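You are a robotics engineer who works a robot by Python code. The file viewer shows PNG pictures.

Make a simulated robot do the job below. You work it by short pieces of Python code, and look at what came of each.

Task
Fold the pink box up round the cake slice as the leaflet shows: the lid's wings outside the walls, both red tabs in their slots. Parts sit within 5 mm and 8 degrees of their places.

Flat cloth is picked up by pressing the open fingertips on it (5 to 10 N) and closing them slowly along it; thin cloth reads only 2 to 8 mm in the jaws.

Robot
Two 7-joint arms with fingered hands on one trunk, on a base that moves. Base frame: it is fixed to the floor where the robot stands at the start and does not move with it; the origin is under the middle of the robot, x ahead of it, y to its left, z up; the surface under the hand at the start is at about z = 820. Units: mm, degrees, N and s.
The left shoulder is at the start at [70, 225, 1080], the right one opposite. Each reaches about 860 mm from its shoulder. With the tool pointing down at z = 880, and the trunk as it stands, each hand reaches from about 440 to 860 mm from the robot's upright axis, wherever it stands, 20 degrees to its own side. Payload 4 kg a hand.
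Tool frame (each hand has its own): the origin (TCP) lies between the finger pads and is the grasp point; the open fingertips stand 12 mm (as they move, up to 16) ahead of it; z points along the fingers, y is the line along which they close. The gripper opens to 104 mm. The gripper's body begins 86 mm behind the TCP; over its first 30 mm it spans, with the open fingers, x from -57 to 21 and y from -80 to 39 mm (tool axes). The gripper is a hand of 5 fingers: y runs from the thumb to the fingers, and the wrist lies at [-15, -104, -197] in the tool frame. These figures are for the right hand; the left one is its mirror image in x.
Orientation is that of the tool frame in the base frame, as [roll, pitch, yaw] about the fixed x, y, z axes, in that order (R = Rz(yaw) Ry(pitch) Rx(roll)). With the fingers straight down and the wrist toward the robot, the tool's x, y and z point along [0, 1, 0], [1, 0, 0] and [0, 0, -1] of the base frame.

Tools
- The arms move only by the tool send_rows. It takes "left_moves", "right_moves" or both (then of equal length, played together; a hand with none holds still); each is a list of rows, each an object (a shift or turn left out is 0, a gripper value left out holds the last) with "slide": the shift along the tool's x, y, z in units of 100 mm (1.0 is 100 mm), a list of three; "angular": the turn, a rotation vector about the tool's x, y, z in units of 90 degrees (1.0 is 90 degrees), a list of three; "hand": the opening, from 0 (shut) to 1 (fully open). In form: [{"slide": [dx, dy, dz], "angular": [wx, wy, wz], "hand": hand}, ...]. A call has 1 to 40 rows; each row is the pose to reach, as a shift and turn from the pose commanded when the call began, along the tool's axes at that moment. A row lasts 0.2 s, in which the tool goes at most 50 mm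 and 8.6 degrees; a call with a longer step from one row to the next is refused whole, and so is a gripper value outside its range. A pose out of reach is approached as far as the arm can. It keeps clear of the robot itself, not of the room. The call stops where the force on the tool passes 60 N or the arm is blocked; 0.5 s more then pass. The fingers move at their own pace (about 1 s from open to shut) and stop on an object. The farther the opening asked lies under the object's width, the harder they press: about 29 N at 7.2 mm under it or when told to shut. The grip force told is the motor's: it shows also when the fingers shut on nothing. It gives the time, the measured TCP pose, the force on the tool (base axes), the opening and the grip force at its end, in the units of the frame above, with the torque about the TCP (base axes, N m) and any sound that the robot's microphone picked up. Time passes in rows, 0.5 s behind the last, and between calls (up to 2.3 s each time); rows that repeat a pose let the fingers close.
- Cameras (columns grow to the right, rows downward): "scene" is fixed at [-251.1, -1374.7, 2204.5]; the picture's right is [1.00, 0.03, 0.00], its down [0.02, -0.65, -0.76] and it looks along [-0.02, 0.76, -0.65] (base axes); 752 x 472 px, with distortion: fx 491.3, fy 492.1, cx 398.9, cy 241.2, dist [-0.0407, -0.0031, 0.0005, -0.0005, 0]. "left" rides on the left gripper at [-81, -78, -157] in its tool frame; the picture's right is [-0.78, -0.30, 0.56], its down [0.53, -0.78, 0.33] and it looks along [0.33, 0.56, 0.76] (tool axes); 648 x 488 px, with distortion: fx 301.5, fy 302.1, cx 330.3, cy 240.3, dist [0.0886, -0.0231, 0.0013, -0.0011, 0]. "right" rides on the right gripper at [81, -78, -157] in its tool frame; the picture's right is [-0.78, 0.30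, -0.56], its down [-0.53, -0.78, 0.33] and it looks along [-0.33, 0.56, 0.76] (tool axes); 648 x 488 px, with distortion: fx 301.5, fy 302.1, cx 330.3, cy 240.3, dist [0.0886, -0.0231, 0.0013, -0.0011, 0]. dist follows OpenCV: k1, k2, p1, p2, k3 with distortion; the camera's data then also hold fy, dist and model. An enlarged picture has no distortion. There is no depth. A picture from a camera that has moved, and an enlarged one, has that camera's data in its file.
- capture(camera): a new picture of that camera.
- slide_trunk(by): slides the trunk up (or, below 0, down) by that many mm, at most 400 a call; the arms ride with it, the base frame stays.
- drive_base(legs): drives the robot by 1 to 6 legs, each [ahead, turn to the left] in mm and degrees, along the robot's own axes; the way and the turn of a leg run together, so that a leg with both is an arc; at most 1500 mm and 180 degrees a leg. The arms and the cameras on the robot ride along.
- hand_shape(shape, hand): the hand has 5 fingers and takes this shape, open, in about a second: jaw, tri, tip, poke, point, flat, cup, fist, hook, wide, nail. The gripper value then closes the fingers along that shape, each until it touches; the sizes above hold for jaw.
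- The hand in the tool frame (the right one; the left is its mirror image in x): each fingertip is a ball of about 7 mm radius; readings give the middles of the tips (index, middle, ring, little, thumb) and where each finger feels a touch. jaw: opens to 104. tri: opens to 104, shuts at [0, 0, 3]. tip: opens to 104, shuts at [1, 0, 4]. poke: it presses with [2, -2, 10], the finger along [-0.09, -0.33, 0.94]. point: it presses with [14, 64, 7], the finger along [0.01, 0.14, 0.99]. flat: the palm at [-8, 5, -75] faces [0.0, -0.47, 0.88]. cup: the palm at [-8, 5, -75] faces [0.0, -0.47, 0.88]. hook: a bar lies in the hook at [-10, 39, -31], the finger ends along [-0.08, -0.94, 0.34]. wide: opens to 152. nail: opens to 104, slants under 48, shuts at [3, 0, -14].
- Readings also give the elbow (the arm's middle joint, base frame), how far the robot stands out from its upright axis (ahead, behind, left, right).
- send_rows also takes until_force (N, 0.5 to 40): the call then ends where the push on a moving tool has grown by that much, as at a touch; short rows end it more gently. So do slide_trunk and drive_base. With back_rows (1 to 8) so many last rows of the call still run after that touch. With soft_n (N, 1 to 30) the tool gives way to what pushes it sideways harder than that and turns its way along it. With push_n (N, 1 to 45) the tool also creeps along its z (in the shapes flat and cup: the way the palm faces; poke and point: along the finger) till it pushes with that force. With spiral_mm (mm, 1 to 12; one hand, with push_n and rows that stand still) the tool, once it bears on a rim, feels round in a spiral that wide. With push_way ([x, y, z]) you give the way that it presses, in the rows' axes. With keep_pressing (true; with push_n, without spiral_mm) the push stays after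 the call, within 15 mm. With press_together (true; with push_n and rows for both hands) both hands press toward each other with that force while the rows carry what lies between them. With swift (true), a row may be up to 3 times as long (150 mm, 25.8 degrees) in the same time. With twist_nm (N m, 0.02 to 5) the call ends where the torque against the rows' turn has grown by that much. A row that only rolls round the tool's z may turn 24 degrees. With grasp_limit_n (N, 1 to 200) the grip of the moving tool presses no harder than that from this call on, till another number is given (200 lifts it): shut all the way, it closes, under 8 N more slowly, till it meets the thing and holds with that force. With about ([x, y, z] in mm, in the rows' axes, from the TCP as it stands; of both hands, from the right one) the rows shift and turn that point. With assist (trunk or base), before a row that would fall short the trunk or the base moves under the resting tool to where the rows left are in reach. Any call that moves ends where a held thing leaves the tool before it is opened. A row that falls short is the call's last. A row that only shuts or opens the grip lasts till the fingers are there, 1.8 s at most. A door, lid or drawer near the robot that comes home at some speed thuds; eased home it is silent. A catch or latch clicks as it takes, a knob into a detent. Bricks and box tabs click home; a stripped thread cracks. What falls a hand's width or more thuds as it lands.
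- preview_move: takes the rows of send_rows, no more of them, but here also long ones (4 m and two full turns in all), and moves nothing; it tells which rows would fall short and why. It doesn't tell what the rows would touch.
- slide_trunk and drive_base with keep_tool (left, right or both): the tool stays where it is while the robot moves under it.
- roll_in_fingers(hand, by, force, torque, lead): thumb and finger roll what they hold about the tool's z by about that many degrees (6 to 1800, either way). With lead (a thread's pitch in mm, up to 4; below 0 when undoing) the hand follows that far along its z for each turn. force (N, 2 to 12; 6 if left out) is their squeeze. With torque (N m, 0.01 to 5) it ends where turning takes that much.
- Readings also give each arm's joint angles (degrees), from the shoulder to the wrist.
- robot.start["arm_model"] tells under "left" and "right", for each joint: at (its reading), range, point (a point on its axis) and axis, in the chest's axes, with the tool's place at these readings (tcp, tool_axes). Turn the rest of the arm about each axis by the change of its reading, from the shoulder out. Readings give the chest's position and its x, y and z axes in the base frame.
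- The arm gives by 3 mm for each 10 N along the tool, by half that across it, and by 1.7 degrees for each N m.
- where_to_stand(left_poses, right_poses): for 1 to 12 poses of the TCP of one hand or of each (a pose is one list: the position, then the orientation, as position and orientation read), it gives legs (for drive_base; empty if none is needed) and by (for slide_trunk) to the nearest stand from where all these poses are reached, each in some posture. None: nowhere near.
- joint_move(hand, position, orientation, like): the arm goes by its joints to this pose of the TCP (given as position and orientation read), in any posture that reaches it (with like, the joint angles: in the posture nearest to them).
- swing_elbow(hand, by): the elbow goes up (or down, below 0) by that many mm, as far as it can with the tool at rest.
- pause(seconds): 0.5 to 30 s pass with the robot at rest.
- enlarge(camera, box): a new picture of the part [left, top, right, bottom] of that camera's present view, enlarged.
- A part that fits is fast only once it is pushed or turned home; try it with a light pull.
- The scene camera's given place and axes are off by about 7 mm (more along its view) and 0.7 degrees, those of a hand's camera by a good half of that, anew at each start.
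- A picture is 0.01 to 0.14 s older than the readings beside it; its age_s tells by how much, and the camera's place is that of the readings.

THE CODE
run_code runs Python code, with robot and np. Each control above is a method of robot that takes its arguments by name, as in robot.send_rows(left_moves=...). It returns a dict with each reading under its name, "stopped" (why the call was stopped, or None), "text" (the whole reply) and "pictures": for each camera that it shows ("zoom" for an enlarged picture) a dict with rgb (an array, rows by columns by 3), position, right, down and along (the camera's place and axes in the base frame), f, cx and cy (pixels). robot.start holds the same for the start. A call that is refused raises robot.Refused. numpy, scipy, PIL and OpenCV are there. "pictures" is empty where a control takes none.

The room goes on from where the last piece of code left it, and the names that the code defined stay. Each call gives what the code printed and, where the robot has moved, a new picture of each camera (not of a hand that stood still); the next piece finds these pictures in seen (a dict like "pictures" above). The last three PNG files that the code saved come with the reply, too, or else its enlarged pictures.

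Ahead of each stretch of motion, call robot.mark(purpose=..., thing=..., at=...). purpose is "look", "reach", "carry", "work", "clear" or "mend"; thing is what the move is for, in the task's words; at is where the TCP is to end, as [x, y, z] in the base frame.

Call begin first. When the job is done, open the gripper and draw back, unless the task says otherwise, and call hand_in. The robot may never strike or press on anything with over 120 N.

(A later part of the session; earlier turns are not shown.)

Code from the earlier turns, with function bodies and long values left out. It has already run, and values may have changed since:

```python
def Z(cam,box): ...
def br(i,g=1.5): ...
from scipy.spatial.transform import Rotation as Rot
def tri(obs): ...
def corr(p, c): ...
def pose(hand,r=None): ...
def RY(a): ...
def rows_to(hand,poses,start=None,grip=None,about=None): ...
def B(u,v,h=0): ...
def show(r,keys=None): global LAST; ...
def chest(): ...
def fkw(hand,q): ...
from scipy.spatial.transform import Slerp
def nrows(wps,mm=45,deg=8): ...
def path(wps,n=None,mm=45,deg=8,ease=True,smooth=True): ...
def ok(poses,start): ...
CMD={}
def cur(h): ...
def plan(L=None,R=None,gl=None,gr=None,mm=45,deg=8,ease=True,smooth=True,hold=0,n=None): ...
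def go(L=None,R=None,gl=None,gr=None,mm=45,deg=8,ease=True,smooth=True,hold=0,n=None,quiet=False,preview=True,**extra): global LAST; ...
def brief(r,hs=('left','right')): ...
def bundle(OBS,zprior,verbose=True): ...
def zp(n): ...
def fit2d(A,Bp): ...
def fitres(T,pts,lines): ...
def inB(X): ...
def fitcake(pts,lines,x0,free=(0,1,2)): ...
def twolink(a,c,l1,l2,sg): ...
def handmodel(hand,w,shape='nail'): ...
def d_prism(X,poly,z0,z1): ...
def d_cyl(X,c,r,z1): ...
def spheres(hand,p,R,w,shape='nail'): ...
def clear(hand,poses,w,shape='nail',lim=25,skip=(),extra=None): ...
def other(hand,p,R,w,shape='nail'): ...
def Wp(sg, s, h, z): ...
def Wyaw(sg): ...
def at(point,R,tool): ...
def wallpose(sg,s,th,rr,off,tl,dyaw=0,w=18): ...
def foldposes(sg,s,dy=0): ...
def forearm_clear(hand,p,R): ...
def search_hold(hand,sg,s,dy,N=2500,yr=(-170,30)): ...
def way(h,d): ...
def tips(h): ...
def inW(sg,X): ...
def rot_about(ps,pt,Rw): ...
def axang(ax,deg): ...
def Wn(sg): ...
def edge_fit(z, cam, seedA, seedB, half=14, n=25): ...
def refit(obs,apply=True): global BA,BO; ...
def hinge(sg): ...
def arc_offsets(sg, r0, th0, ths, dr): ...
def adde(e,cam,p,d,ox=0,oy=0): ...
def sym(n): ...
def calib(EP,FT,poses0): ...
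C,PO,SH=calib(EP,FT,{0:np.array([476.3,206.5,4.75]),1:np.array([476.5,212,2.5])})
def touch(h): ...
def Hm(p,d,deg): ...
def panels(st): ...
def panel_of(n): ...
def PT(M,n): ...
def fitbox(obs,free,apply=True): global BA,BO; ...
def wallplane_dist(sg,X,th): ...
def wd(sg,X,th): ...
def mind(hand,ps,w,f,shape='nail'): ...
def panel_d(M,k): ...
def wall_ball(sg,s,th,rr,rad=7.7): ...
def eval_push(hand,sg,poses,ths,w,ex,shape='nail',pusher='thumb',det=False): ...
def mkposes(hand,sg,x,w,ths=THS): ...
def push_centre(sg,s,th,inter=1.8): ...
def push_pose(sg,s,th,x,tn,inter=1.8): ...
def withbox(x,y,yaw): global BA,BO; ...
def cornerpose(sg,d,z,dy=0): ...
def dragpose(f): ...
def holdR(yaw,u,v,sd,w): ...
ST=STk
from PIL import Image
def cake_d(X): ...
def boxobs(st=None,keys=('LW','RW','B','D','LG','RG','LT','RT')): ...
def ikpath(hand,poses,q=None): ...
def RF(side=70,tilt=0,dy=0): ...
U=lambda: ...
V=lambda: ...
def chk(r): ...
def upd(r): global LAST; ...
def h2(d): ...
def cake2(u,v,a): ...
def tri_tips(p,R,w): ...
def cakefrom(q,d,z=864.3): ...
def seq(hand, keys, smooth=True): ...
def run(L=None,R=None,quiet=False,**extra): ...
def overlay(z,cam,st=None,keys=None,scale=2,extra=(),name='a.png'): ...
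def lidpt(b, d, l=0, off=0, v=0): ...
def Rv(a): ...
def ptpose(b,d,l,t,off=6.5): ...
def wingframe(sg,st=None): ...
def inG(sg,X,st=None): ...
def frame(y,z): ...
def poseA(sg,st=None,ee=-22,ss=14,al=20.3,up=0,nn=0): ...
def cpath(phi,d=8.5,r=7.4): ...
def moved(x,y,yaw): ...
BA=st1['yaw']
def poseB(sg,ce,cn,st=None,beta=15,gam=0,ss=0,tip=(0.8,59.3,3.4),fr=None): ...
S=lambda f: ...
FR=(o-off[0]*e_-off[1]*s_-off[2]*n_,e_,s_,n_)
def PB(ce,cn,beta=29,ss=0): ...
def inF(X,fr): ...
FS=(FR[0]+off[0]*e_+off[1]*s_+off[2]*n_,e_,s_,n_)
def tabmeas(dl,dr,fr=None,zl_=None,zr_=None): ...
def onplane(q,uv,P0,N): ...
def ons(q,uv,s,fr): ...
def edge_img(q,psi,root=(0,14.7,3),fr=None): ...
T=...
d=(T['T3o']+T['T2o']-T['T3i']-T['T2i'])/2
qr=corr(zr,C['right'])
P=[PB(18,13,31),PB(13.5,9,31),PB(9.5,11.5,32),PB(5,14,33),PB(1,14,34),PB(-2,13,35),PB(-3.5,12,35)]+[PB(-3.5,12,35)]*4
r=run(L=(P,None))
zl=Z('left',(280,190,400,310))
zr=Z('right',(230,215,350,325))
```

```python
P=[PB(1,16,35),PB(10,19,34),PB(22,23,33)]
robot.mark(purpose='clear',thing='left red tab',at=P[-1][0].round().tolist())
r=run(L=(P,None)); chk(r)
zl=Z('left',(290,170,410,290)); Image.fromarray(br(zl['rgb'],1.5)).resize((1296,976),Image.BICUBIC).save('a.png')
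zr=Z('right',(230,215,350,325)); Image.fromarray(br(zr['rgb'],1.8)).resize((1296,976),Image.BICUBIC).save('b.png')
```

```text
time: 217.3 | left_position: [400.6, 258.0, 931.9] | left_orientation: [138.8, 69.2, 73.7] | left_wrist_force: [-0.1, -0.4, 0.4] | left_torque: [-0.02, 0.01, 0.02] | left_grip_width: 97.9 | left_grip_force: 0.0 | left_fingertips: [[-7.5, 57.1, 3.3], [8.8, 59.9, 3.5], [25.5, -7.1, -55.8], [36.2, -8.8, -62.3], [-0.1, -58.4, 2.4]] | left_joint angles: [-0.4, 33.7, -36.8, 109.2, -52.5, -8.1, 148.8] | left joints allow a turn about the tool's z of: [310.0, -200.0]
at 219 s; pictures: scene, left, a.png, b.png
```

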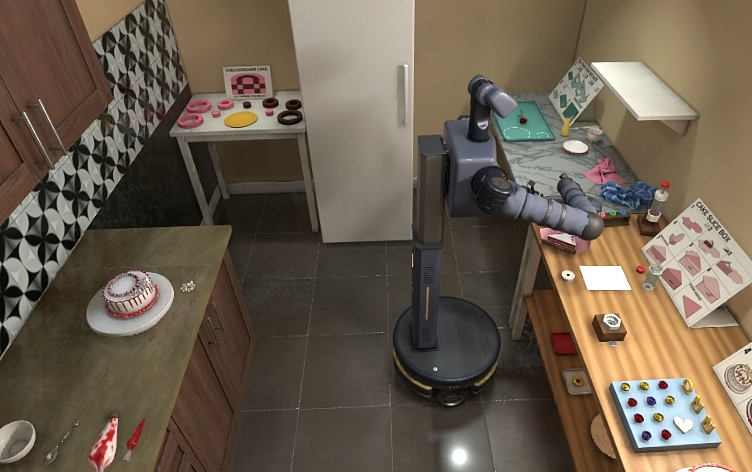

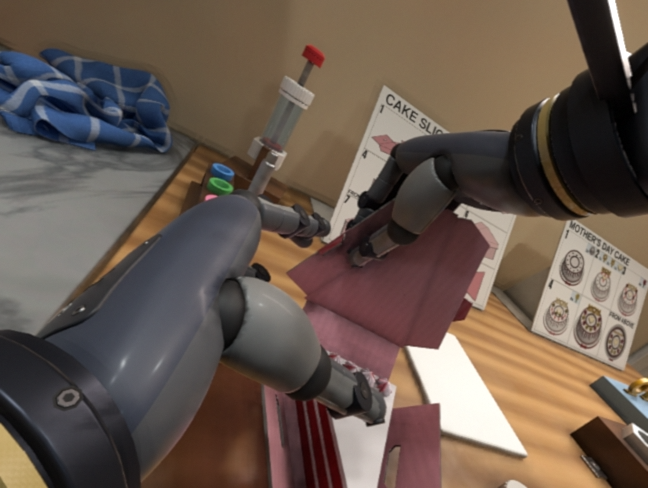

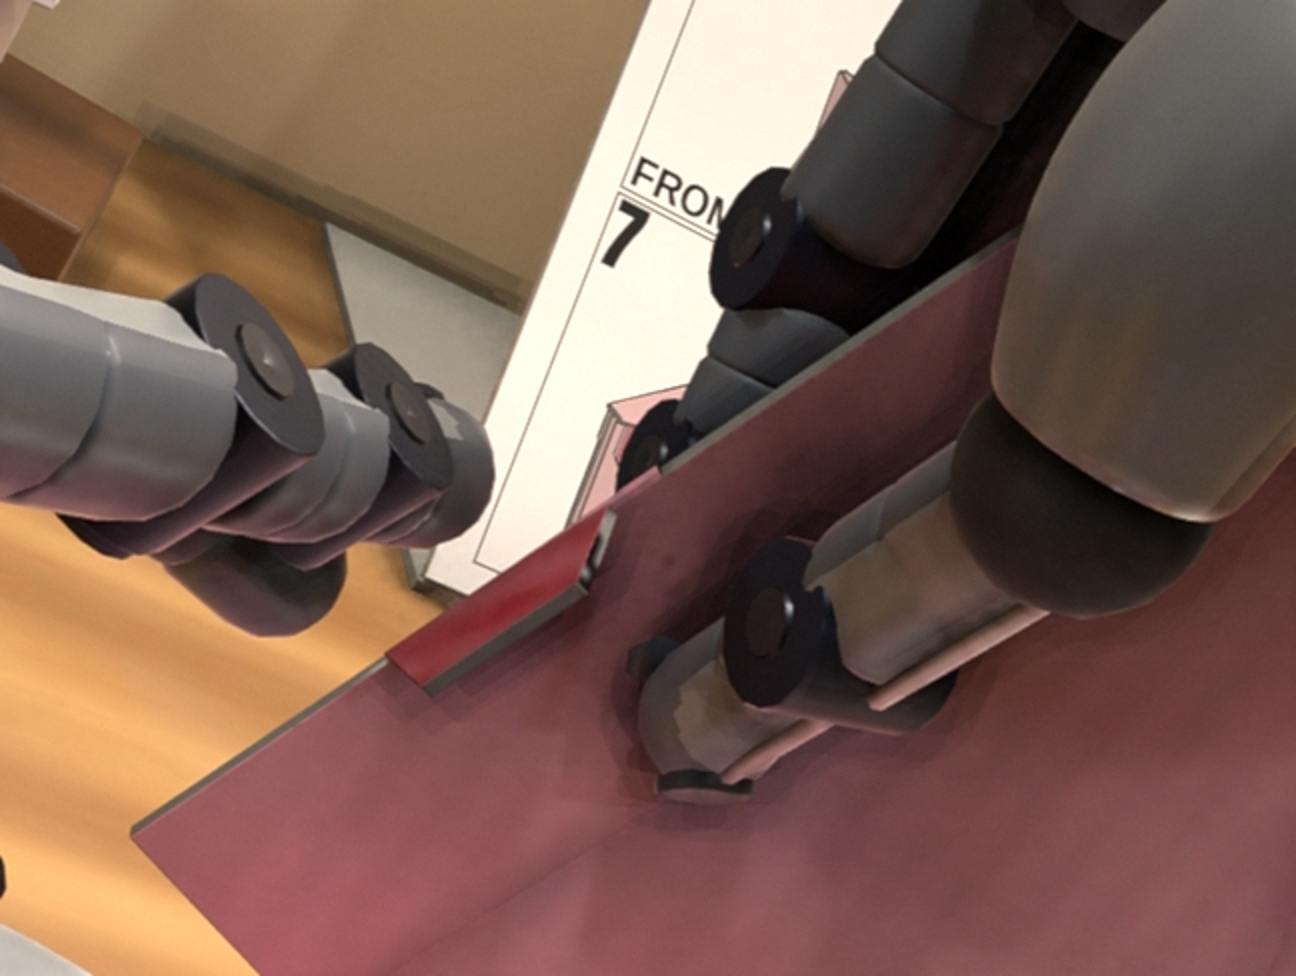

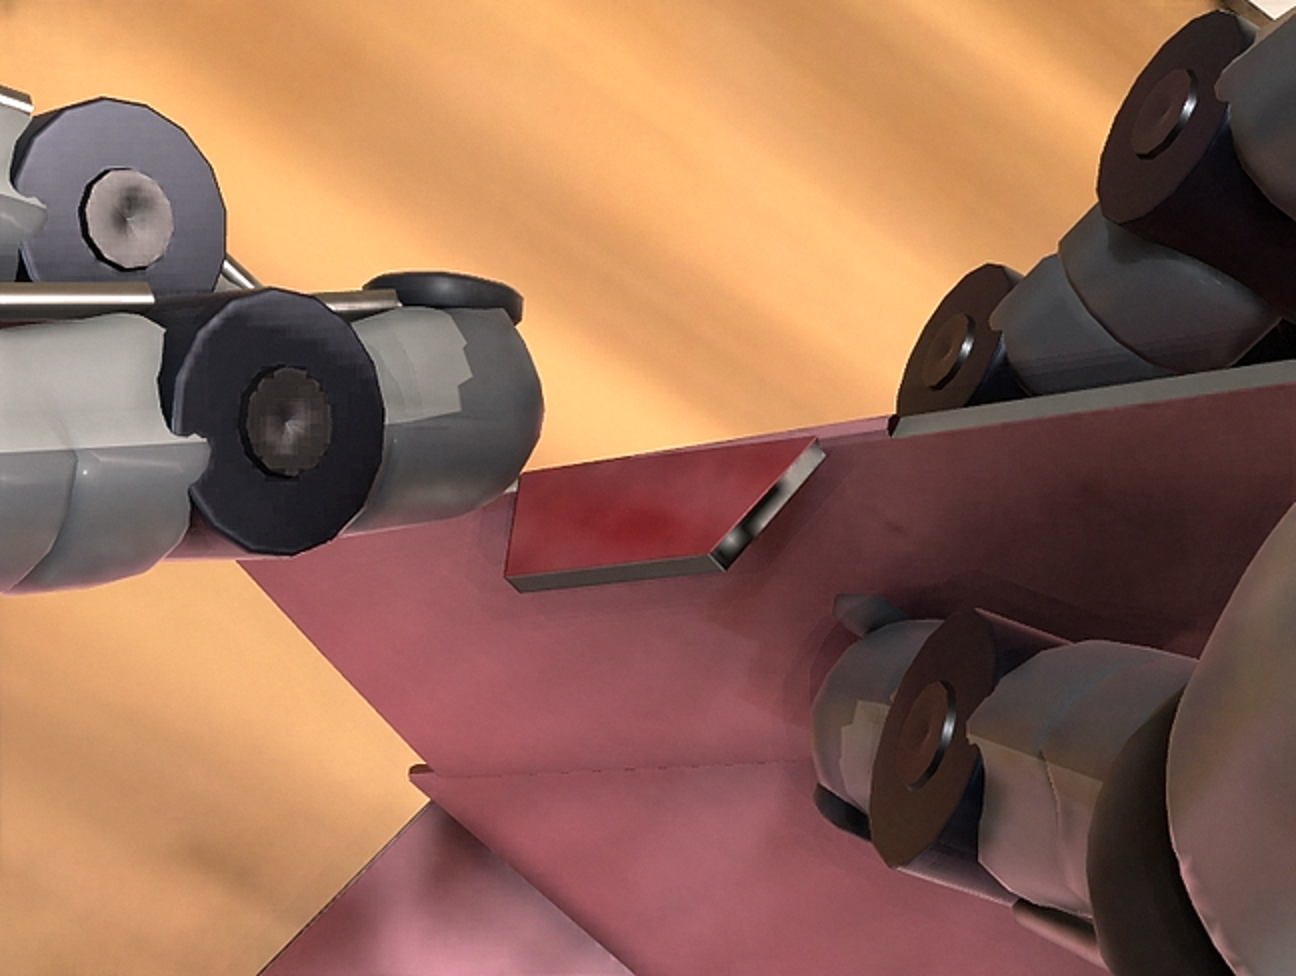

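```python
zl=Z('left',(275,200,395,320)); Image.fromarray(br(zl['rgb'],1.5)).resize((1296,976),Image.BICUBIC).save('a.png')
zr=Z('right',(230,215,350,325)); Image.fromarray(br(zr['rgb'],1.8)).resize((1296,976),Image.BICUBIC).save('b.png')
```

```text
at 223 s; pictures: a.png, b.png
```

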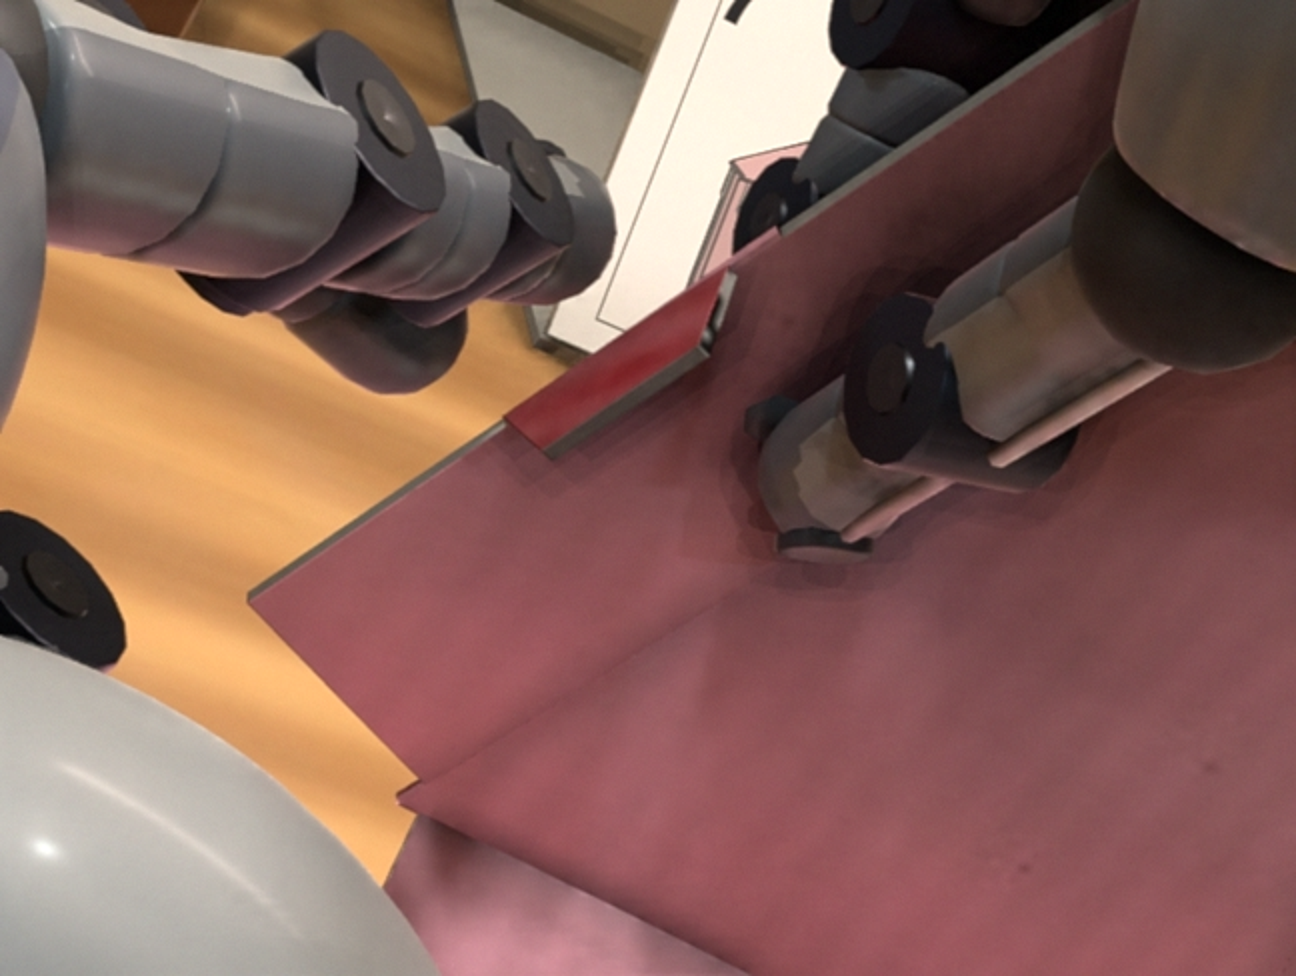

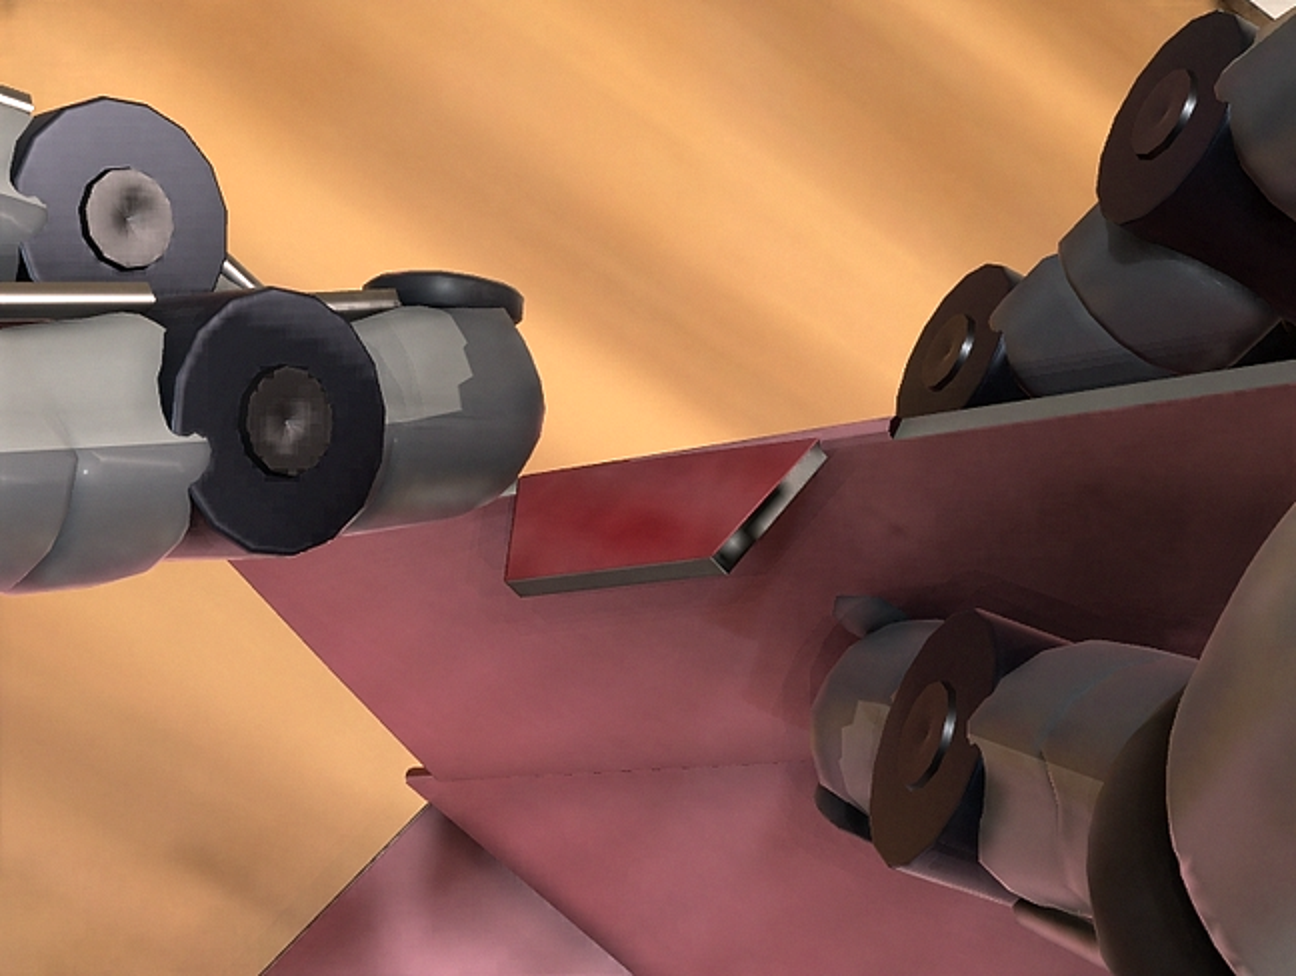

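```python
T=tabmeas({'T4o':(724,270),'T4i':(738,278),'T3o':(698,346),'T3i':(710,355),'T2o':(542,449),'T2i':(554,458),'T1o':(505,415),'stepi':(781,235),'Gbh':(420,781),'Lid':(398,803)},{'T4o':(815,439),'T4i':(828,458),'T3o':(713,557),'T3i':(729,575),'T2o':(505,581),'T2i':(521,597),'T1o':(518,478),'stepi':(893,441),'Gbh':(438,780),'Lid':(405,778)})
d=(T['T3o']+T['T2o']-T['T4o']-T['T1o'])/2; psi=np.degrees(np.arctan2(d[2],d[0])); print('tab dir',psi,d)
ql=corr(zl,C['left']); print('Gbo',ons(ql,(249,603),-51.5,FS))
ST.update(LT=92,LG=8)
dl=h2({'LGbo':(249,603),'LT4_':(724,270),'LT3_':(698,346),'LT3':(710,355),'LT2_':(542,449),'LT2':(554,458),'LT1_':(505,415),'LGbh':(420,781),'LidL':(398,803),'LGbo-LGfo':(1130,5)})
dr=h2({'LT4_':(815,439),'LT3_':(713,557),'LT3':(729,575),'LT2_':(505,581),'LT2':(521,597),'LT1_':(518,478),'LGbh':(438,780),'LidL':(405,778),'LGbo-LGfo':(1290,385),'LGbo-LGbh':(230,560),'LGbh-LGfh':(790,762),'LidL-LidR':(630,972)})
fitbox([(zl,'left',dl,0,0),(zr,'right',dr,0,0)],['x','y','yaw','B','D','LG','LT'])
```

```text
T4o [-3.  10.7  0.3] [0.3, 0.3]
T4i [-4.3 11.5  1. ] [0.4, 0.4]
T3o [-4.4  6.6  9.9] [0.3, 0.3]
T3i [-5.9  7.  10. ] [0.2, 0.2]
T2o [ -4.  -13.1  10.1] [0.3, 0.3]
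T2i [ -5.7 -12.8  10. ] [0.2, 0.2]
T1o [ -2.4 -17.8   0.4] [0.4, 0.4]
stepi [-3.1 18.1  1.5] [0.1, 0.1]
Gbh [-36.7 -60.   -5.3] [0.2, 0.2]
Lid [-37.2 -64.6  -5.7] [0.4, 0.4]
tab dir 98.8353732134495 [-1.5   0.3   9.65]
Gbo [ -1.1 -51.5   7.2]
{'x': '432.7±1.2', 'y': '190.9±1.2', 'yaw': '-7.6±1.6', 'B': '48.2±0.6', 'D': '44.8±0.9', 'LG': '8.5±2.1', 'LT': '93.5±2.7'} res [0.4, 0.2, -0.6, -0.9, -0.6, -0.2, -0.4, 0.1, -0.4, 0.0, -0.2, 0.3, -0.9, -0.3, 0.7, -0.0, 0.2, -0.4, -0.1, -0.3, 0.1, -0.1, 0.3, -0.0, 0.3, 0.2, 0.5, 0.2, -0.2, -0.0, 0.0, 0.2, 0.3, 0.8, 0.1, -0.7, -0.5, 0.0, 0.2]
at 223 s; pictures: none, as the robot has not moved
```

```python
stR={**ST,'B':39.5,'D':45.5,'LG':0,'LT':91}
def poseA2(sg,st=None,ee=-19,ss=14,up=0,pre=11):
    p,R=poseA(sg,st,ee,ss,up=up); return (p,Rot.from_rotvec(R[:,2]*np.radians(-sg*pre)).as_matrix()@R)
A0=poseA2(-1,stR,up=100); print('A heading',np.degrees(np.arctan2(A0[1][1,1],A0[1][0,1])),'box yaw',BA)
TIPR=(2.5,59,3.5)
BSr=poseB(-1,34,0,stR,25,tip=TIPR)
print('x dir',BSr[1][:,0].round(2),BSr[0].round())
pr,Rr=cur('right'); pl,Rl=pose('left'); CMD['left']=(pl,Rl)
SR=lambda f:Slerp([0,1],Rot.from_matrix([Rr,BSr[1]]))(f).as_matrix(); SL=lambda f:Slerp([0,1],Rot.from_matrix([Rl,A0[1]]))(f).as_matrix()
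ang=lambda a,b:np.degrees((Rot.from_matrix(a).inv()*Rot.from_matrix(b)).magnitude()); print(ang(Rr,BSr[1]),ang(Rl,A0[1]))
kR=[((pr+U()*6,Rr),45,2),((pr+U()*16+[0,0,12],Rr),80,2),((pr+U()*22+[0,0,55],SR(.02)),104,2),((pr+U()*18-V()*15+[0,0,92],SR(.1)),104,2),((B(40,-65,205),SR(.4)),104,3),((B(12,-110,165),SR(.72)),104,3),((BSr[0]-V()*8+[0,0,12],SR(.94)),104,2),(BSr,104,2)]
kL=[((pl-U()*4+V()*3+[0,0,3],Rl),104,3),((pl-U()*10+V()*12+[0,0,35],SL(.1)),104,3),((B(-20,85,195),SL(.38)),104,4),((B(15,35,222),SL(.7)),104,4),(A0,104,4)]
sR=seq('right',kR); sL=seq('left',kL); print(len(sR[0]),len(sL[0]))
for i,(a,w,b,wr) in enumerate(zip(*sL,*sR)):
    f=lambda d:{k:v[:2] for k,v in d.items() if not(v[1]=='curl' and k in('D','LG','RG'))}
    print(i,f(clear('left',[a],w,'jaw',lim=30,extra={**boxobs(stR,keys=('LW','D','LG','RG')),**other('right',*b,max(wr,2),'jaw')})),'|',f(clear('right',[b],wr,'jaw',lim=25,extra=boxobs(stR,keys=('D','LG','RG','RT','RW')))))
kw={'left_moves':rows_to('left',sL[0],cur('left')),'right_moves':rows_to('right',sR[0],cur('right'))}
print(robot.preview_move(**kw)['text'][:300])
print([max(ang(a[1],b[1]) for a,b in zip(s[0][:-1],s[0][1:])) for s in(sL,sR)],[max(np.linalg.norm(a[0]-b[0]) for a,b in zip(s[0][:-1],s[0][1:])) for s in(sL,sR)])
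```

```text
A heading -18.671237666408746 box yaw -7.631084001479976
x dir [0.13 0.33 0.93] [421. 113. 939.]
73.1712113886728 81.58436209884218
18 18
0 {} | {'D': (-5.8, 'index3'), 'LG': (-9.1, 'index3')}
1 {} | {}
2 {} | {}
3 {} | {}
4 {} | {}
5 {} | {}
6 {'stick': (25.7, 'index3')} | {}
7 {'stick': (23.2, 'index3')} | {}
8 {'stick': (26.5, 'indextip')} | {}
9 {} | {}
10 {} | {}
11 {} | {}
12 {} | {}
13 {} | {}
14 {} | {}
15 {} | {}
16 {} | {'RT': (21.3, 'indextip')}
17 {} | {'RT': (18.1, 'indextip')}
every row is in reach
left fingertips at the last pose, as now bent (base frame): [[539.0, 112.0, 1025.0], [546.0, 127.0, 1023.0], [494.0, 163.0, 1088.0], [497.0, 174.0, 1094.0], [432.0, 157.0, 1036.0]]
right fingertips at the last pose, as now bent (base frame): [[428.0, 114.0, 944.0], [425.0, 109.
[np.float64(6.5267489679073805), np.float64(8.048833252754012)] [np.float64(27.14537798169592), np.float64(37.805265933811114)]
at 225 s; pictures: scene
```

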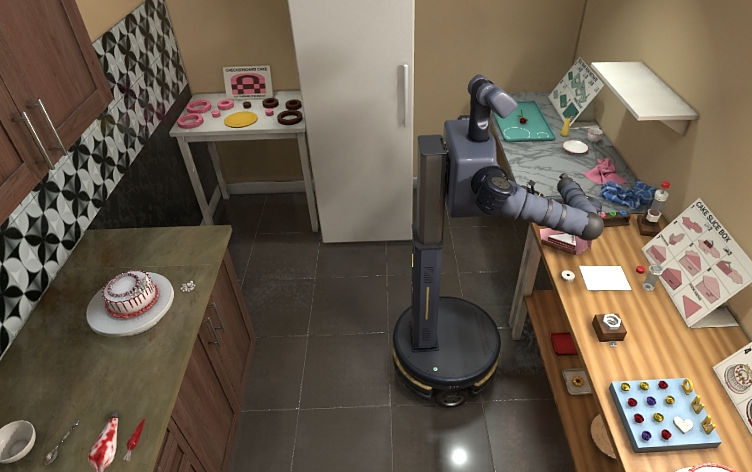

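```python
robot.mark(purpose='reach',thing='right wing and its red tab',at=BSr[0].round().tolist())
r=upd(robot.hand_shape(shape='jaw',hand='left')); chk(r)
sL=(sL[0],None)
r=run(L=sL,R=sR); chk(r)
ST.update(stR)
zl=Z('left',(230,190,560,488)); overlay(zl,'left',extra=tips('right')[:3],name='a.png')
zr=Z('right',(200,100,460,360)); overlay(zr,'right',extra=tips('right')[:3],name='b.png');
```

```text
time: 231.7 | left_position: [487.7, 138.2, 1033.5] | left_orientation: [-174.9, 1.5, 71.2] | left_wrist_force: [-0.6, 0.4, -0.2] | left_torque: [0.02, -0.03, 0.02] | left_grip_width: 97.8 | left_grip_force: 0.0 | left_fingertips: [[-6.1, 55.0, 3.6], [10.3, 59.1, 3.4], [26.5, 59.8, 0.0], [44.1, 56.7, -18.5], [-0.1, -58.4, 2.4]] | left_joint angles: [98.1, 10.3, -104.0, 87.3, 71.1, -58.7, 61.8] | right_position: [420.3, 112.1, 940.2] | right_orientation: [169.7, -68.9, 69.3] | right_wrist_force: [0.2, 0.4, -0.3] | right_torque: [0.01, -0.01, -0.03] | right_grip_width: 101.8 | right_grip_force: 0.0 | right_fingertips: [[6.1, 58.0, 2.6], [-11.0, 58.9, 3.4], [-27.0, 59.6, 0.0], [-42.7, 57.1, -18.5], [0.9, -60.1, 2.4]] | right_joint angles: [27.5, 50.1, -75.4, 120.3, -41.2, -54.2, 167.2] | left joints allow a turn about the tool's z of: [100.0, -90.0] | right joints allow a turn about the tool's z of: [130.0, -40.0]
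at 234 s; pictures: scene, right, left, a.png, b.png
```

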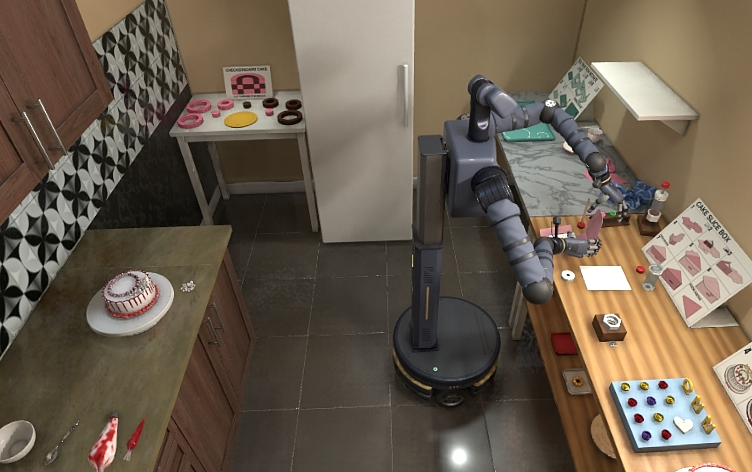

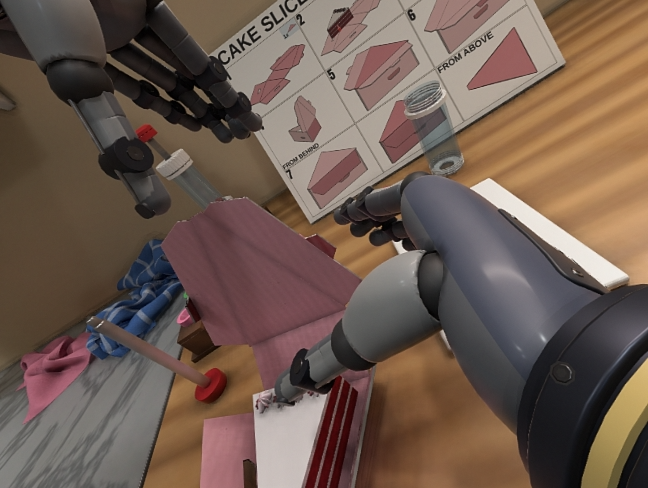

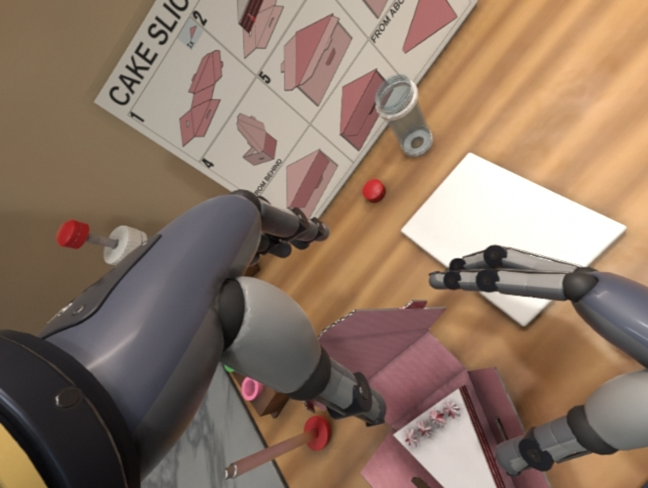

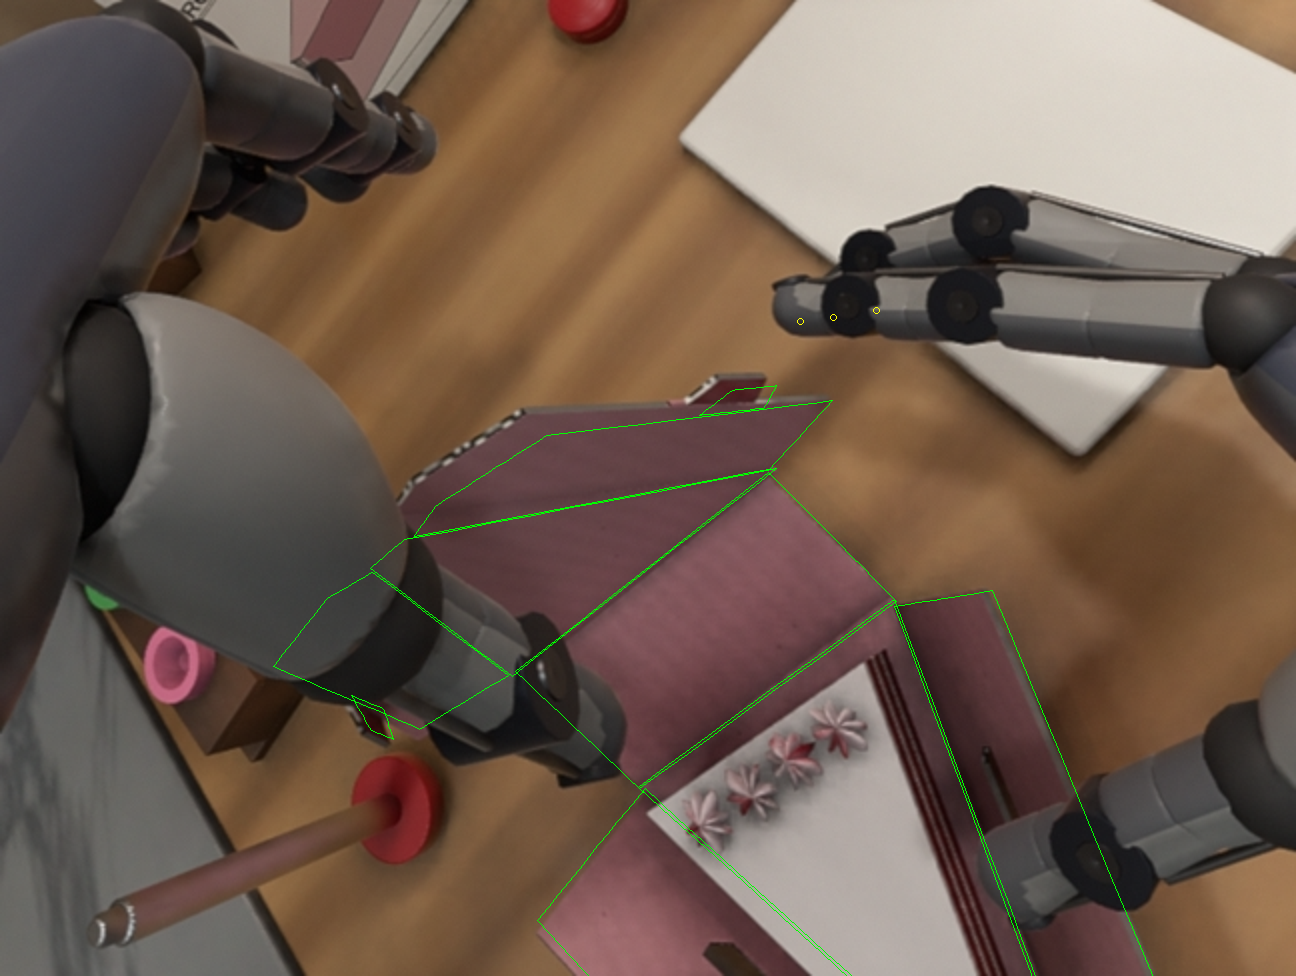

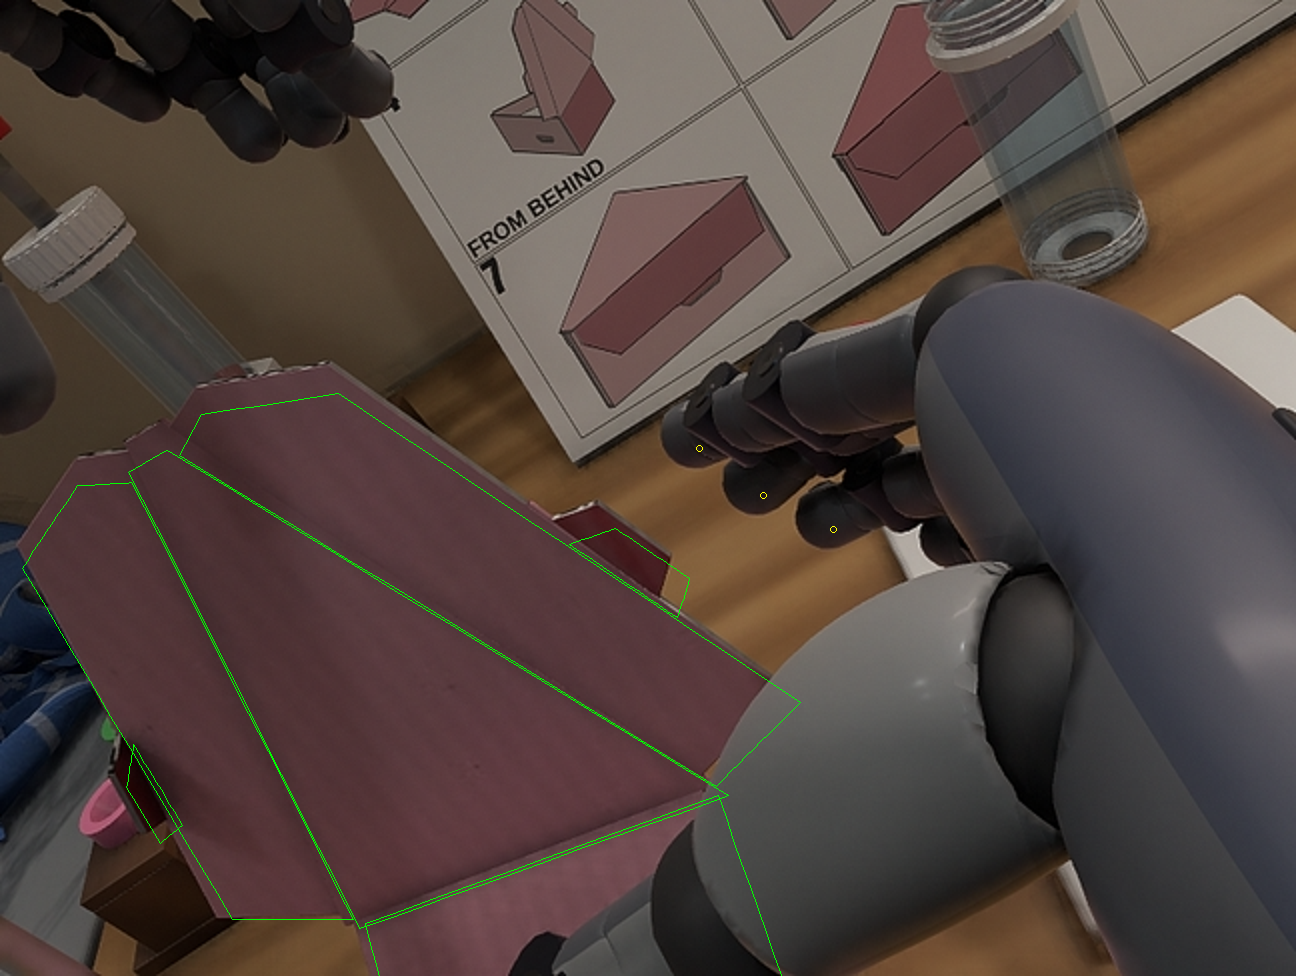

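```python
dl=h2({'RGfo':(522,416),'RGbo':(829,401),'RT3':(717,381),'RT2':(765,379),'RT4':(690,405),'FbR':(892,600),'RWbo':(988,592),'LWbo':(537,931),'LidR':(772,468)})
dr=h2({'RGfo':(329,366),'RGch':(197,387),'LGch':(74,459),'LGfo':(19,549),'RT3':(595,505),'RT2':(670,557),'RT4':(553,520),'RT1':(660,597),'LGbo':(218,918),'LidL':(348,924)})
fitbox([(zl,'left',dl,0,0),(zr,'right',dr,0,0)],['x','y','yaw','B','D','LW','RW'])
cakefrom(corr(zl,C['left']),h2({'BL':(647,814),'BR':(866,662)}))
FS=wingframe(-1); print('R',[inF(t,FS) for t in tips('right')[:3]])
ql=corr(zl,C['left']); qr=corr(zr,C['right'])
X,e=tri([(ql,*h2({'a':(801,308)})['a']),(qr,*h2({'a':(694,436)})['a'])]); print('right index seen',inF(X,FS),e)
```

```text
{'x': '434.2±0.4', 'y': '191.0±0.3', 'yaw': '-7.1±0.2', 'B': '44.6±0.4', 'D': '37.1±0.5', 'LW': '43.7±1.9', 'RW': '54.3±0.7'} res [-0.1, -0.4, -0.2, 0.2, 0.2, -0.2, -0.0, 0.0, -1.5, 0.2, -1.0, -2.0, -0.2, -2.9, -1.3, -0.1, 0.8, 2.1, 0.3, 0.1, -0.1, 0.1, -0.0, 0.2, -0.3, -1.1, 1.7, 0.7, 1.6, 1.1, 1.0, 0.9, 1.2, 1.3, 0.2, 0.4, -0.5, 2.2]
cake [-48.3  -2.2  -1.2] [-0.1 -0.6  0.1  0.6]
R [array([34.4,  5.5,  5.1]), array([ 34.2, -11.5,   3. ]), array([ 37.5, -27.6,   3.1])]
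right index seen [36.5  7.7  4.2] [1.1, 1.1]
at 234 s; pictures: none, as the robot has not moved
```

```python
CMD['left']=pose('left'); CMD['right']=pose('right')
A1=poseA2(-1,None)
kL=[(poseA2(-1,None,up=60),80,2),(poseA2(-1,None,up=15),40,3),(A1,14,2),(A1,0,2),(A1,0,2)]
sL=seq('left',kL)
exR=other('right',*pose('right'),104,'jaw')
for a,w in list(zip(*sL))[:8]: print(round(w),{k:v[:2] for k,v in clear('left',[a],w,'jaw',lim=15,extra={**boxobs(keys=('D','LG','RG')),**exR}).items() if v[1]!='curl'})
robot.mark(purpose='reach',thing='right wing: pinch it beside its tab',at=A1[0].round().tolist())
r=run(L=sL,grasp_limit_n=13); chk(r)
zl=Z('left',(280,200,460,380)); Image.fromarray(br(zl['rgb'],1.6)).resize((1296,976),Image.BICUBIC).save('a.png')
zr=Z('right',(220,150,400,350)); Image.fromarray(br(zr['rgb'],1.7)).resize((1296,976),Image.BICUBIC).save('b.png')
```

```text
89 {}
80 {}
67 {}
53 {}
40 {}
27 {}
14 {}
7 {}
time: 238.5 | left_position: [482.1, 137.6, 936.0] | left_orientation: [-172.1, 1.5, 72.2] | left_wrist_force: [-0.5, -0.2, 0.5] | left_mean force: [-0.04, -0.16, 0.14] | left_torque: [0.0, -0.03, -0.02] | left_grip_width: 1.3 | left_grip_force: 13.3 | left_fingertips: [[-5.6, 5.7, 3.7], [12.4, 5.1, 2.2], [27.0, 3.0, 1.2], [43.1, 4.0, -11.6], [-1.6, -6.5, 1.9]] | left_touch: [[-5.7, 1.4, 4.9], [10.8, -1.6, 2.8], [25.0, -2.9, 1.3], -, [0.6, -0.5, 2.0]] | left_joint angles: [89.7, 7.7, -109.2, 82.7, 65.3, -53.8, 64.5] | left joints allow a turn about the tool's z of: [90.0, -80.0]
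at 239 s; pictures: scene, left, a.png, b.png
```

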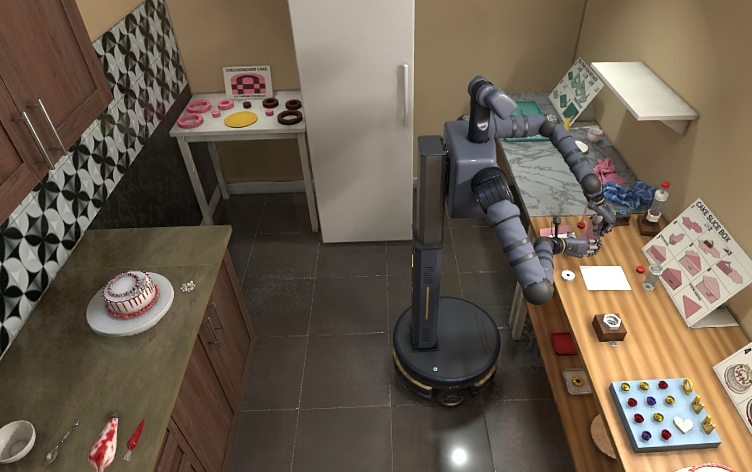

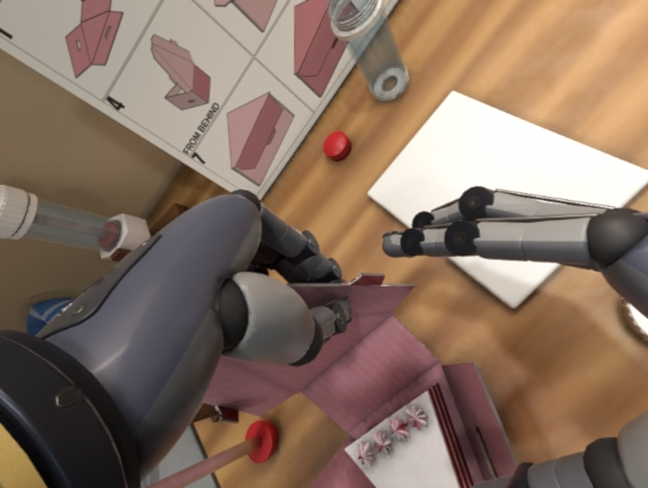

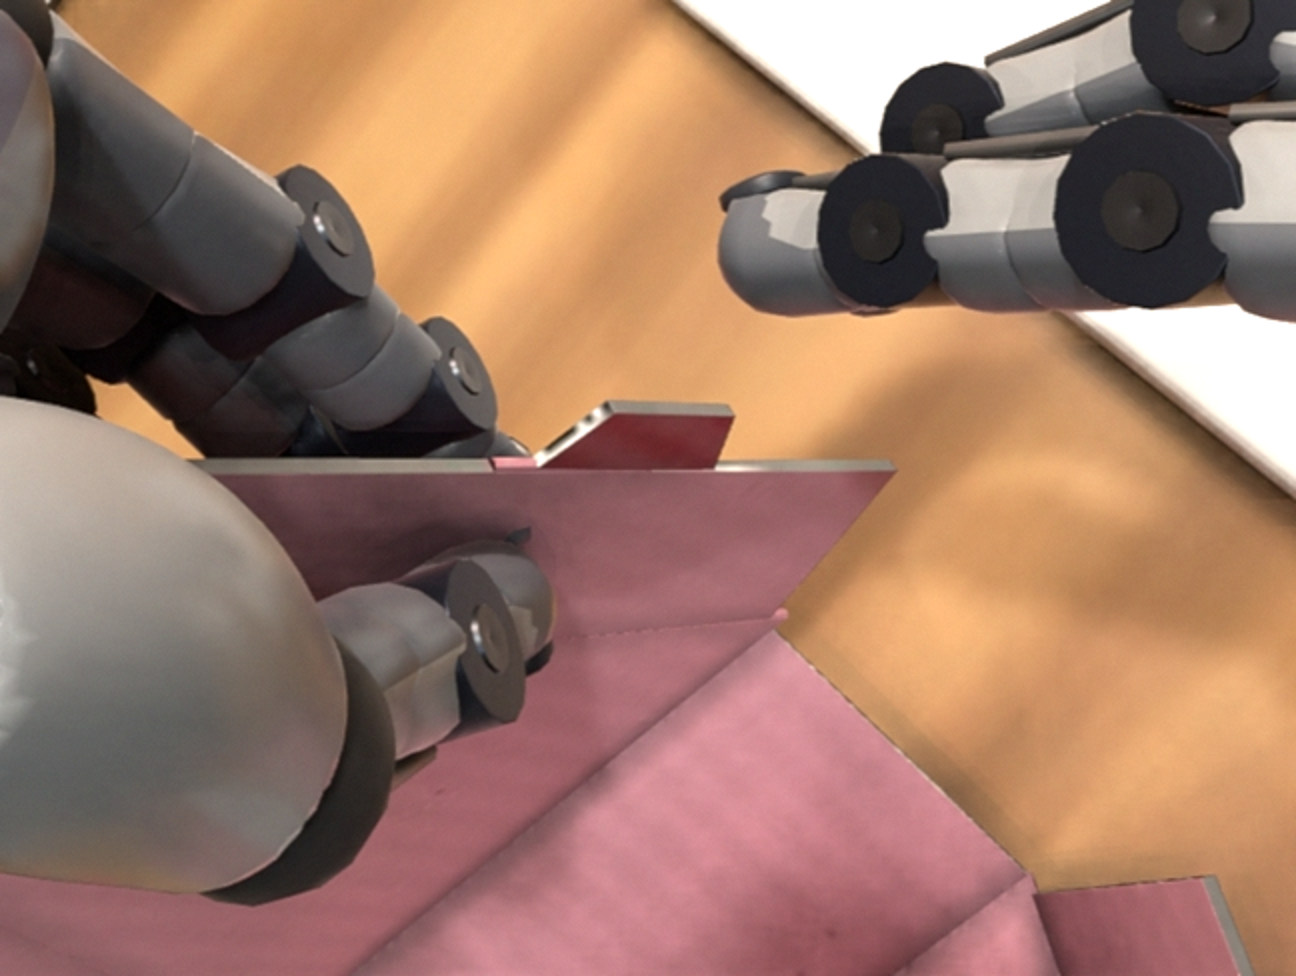

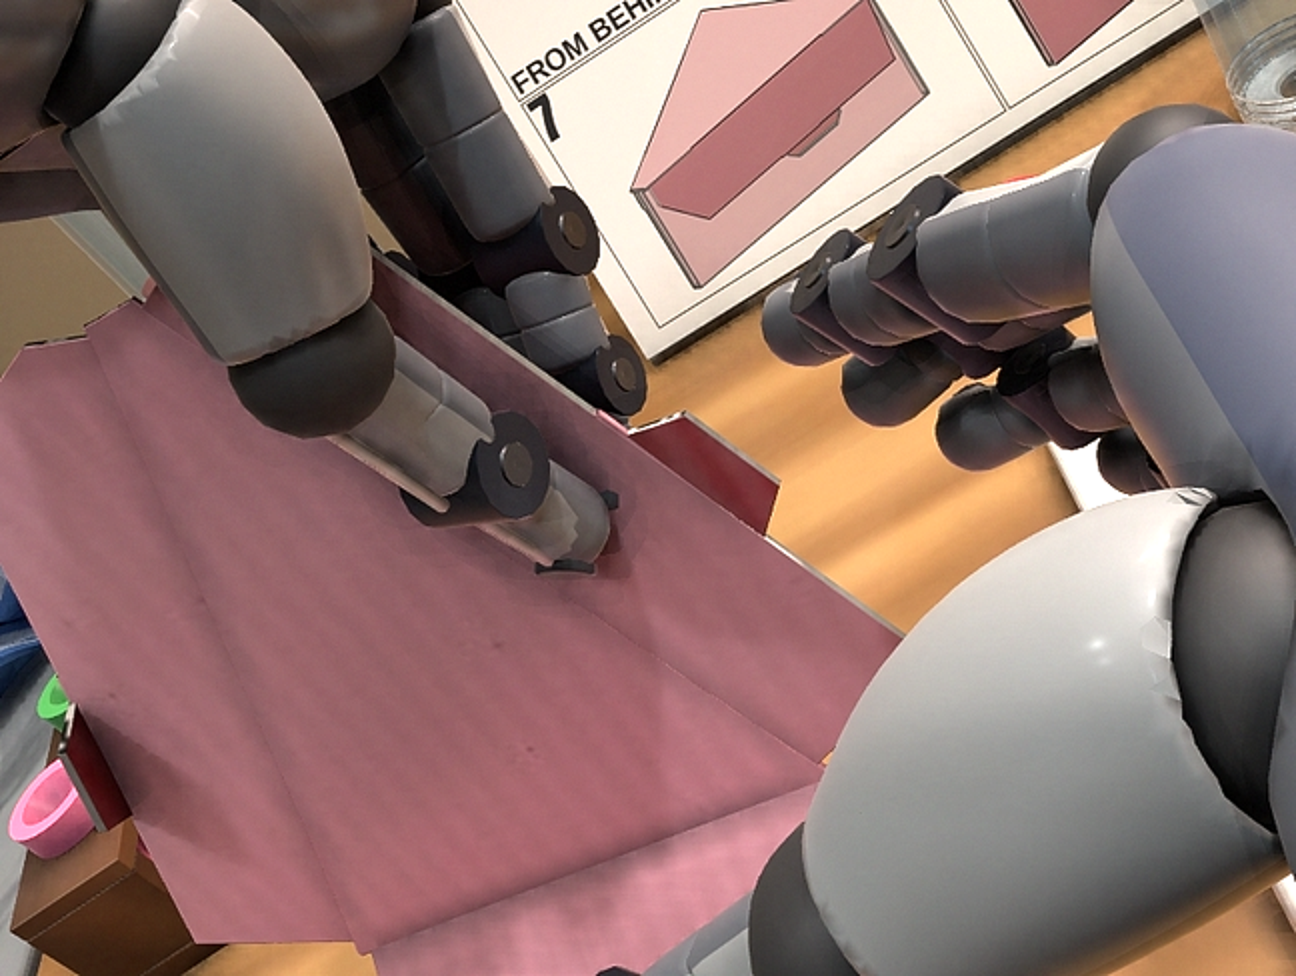

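```python
dl=h2({'RGbo':(895,471),'RT3':(613,415),'RT2':(734,417),'RT4':(538,468),'RT1':(713,470),'FbR':(1028,875),'RWbo':(1204,878),'LidR':(789,617)})
dr=h2({'RT3':(684,417),'RT2':(779,487),'RT4':(630,436),'RT1':(766,535),'LGbo':(196,942),'LidL':(360,955),'LGch':(22,349),'TipL':(85,328)})
fitbox([(zl,'left',dl,0,0),(zr,'right',dr,0,0)],['x','y','yaw','B','D','RG','RW'])
FS=wingframe(-1)
T=tabmeas({'T1':(713,470),'T2':(734,417),'T3':(613,415),'T4':(538,468),'idx':(780,253)},{'T1':(766,535),'T2':(779,487),'T3':(684,417),'T4':(630,436),'idx':(806,321)})
print('R',[inF(t,FS) for t in tips('right')[:3]],'L',[inF(t,FS) for t in tips('left')])
pr,Rr=cur('right'); z=Rr[:,2]; print('beta',np.degrees(np.arcsin(-z@FS[3])).round(1),'gam',np.degrees(np.arctan2(-z@FS[2],-z@FS[1])).round(1),'x.s',(Rr[:,0]@FS[2]).round(3))
```

```text
{'x': '433.7±0.4', 'y': '192.5±0.3', 'yaw': '-8.9±0.3', 'B': '43.9±0.5', 'D': '36.3±0.6', 'RG': '0.8±0.9', 'RW': '56.0±0.7'} res [0.4, 0.4, -0.3, -1.0, -0.0, -0.6, -0.5, -0.7, 0.1, -0.3, -1.0, -0.5, -0.1, -0.5, -0.0, 0.9, 1.1, 1.4, 1.2, 1.7, 0.3, 1.3, 0.7, 2.5, -0.1, -0.8, -0.6, 1.2, -0.5, -0.8, -0.5, 0.1]
T1 [  2.3 -11.3   3.1] [0.5, 0.5]
T2 [11.3 -6.7  3.4] [0.2, 0.2]
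T3 [11.2 12.6  3.9] [0.2, 0.2]
T4 [ 2.1 16.6  3.4] [0.3, 0.3]
idx [37.1 10.1  5.3] [0.4, 0.4]
R [array([34.4,  6. ,  2.5]), array([ 34.2, -10.9,  -0.1]), array([ 37.6, -26.9,  -0.7])] L [array([-13.4,   7.3,  -5.1]), array([-29.7,  14.9,  -7.1]), array([-43.2,  20.9,  -7.1]), array([-53.6,  38.4, -10.1]), array([-18.2,  10.8,   6.4])]
beta 23.9 gam -1.8 x.s 0.996
at 239 s; pictures: none, as the robot has not moved
```

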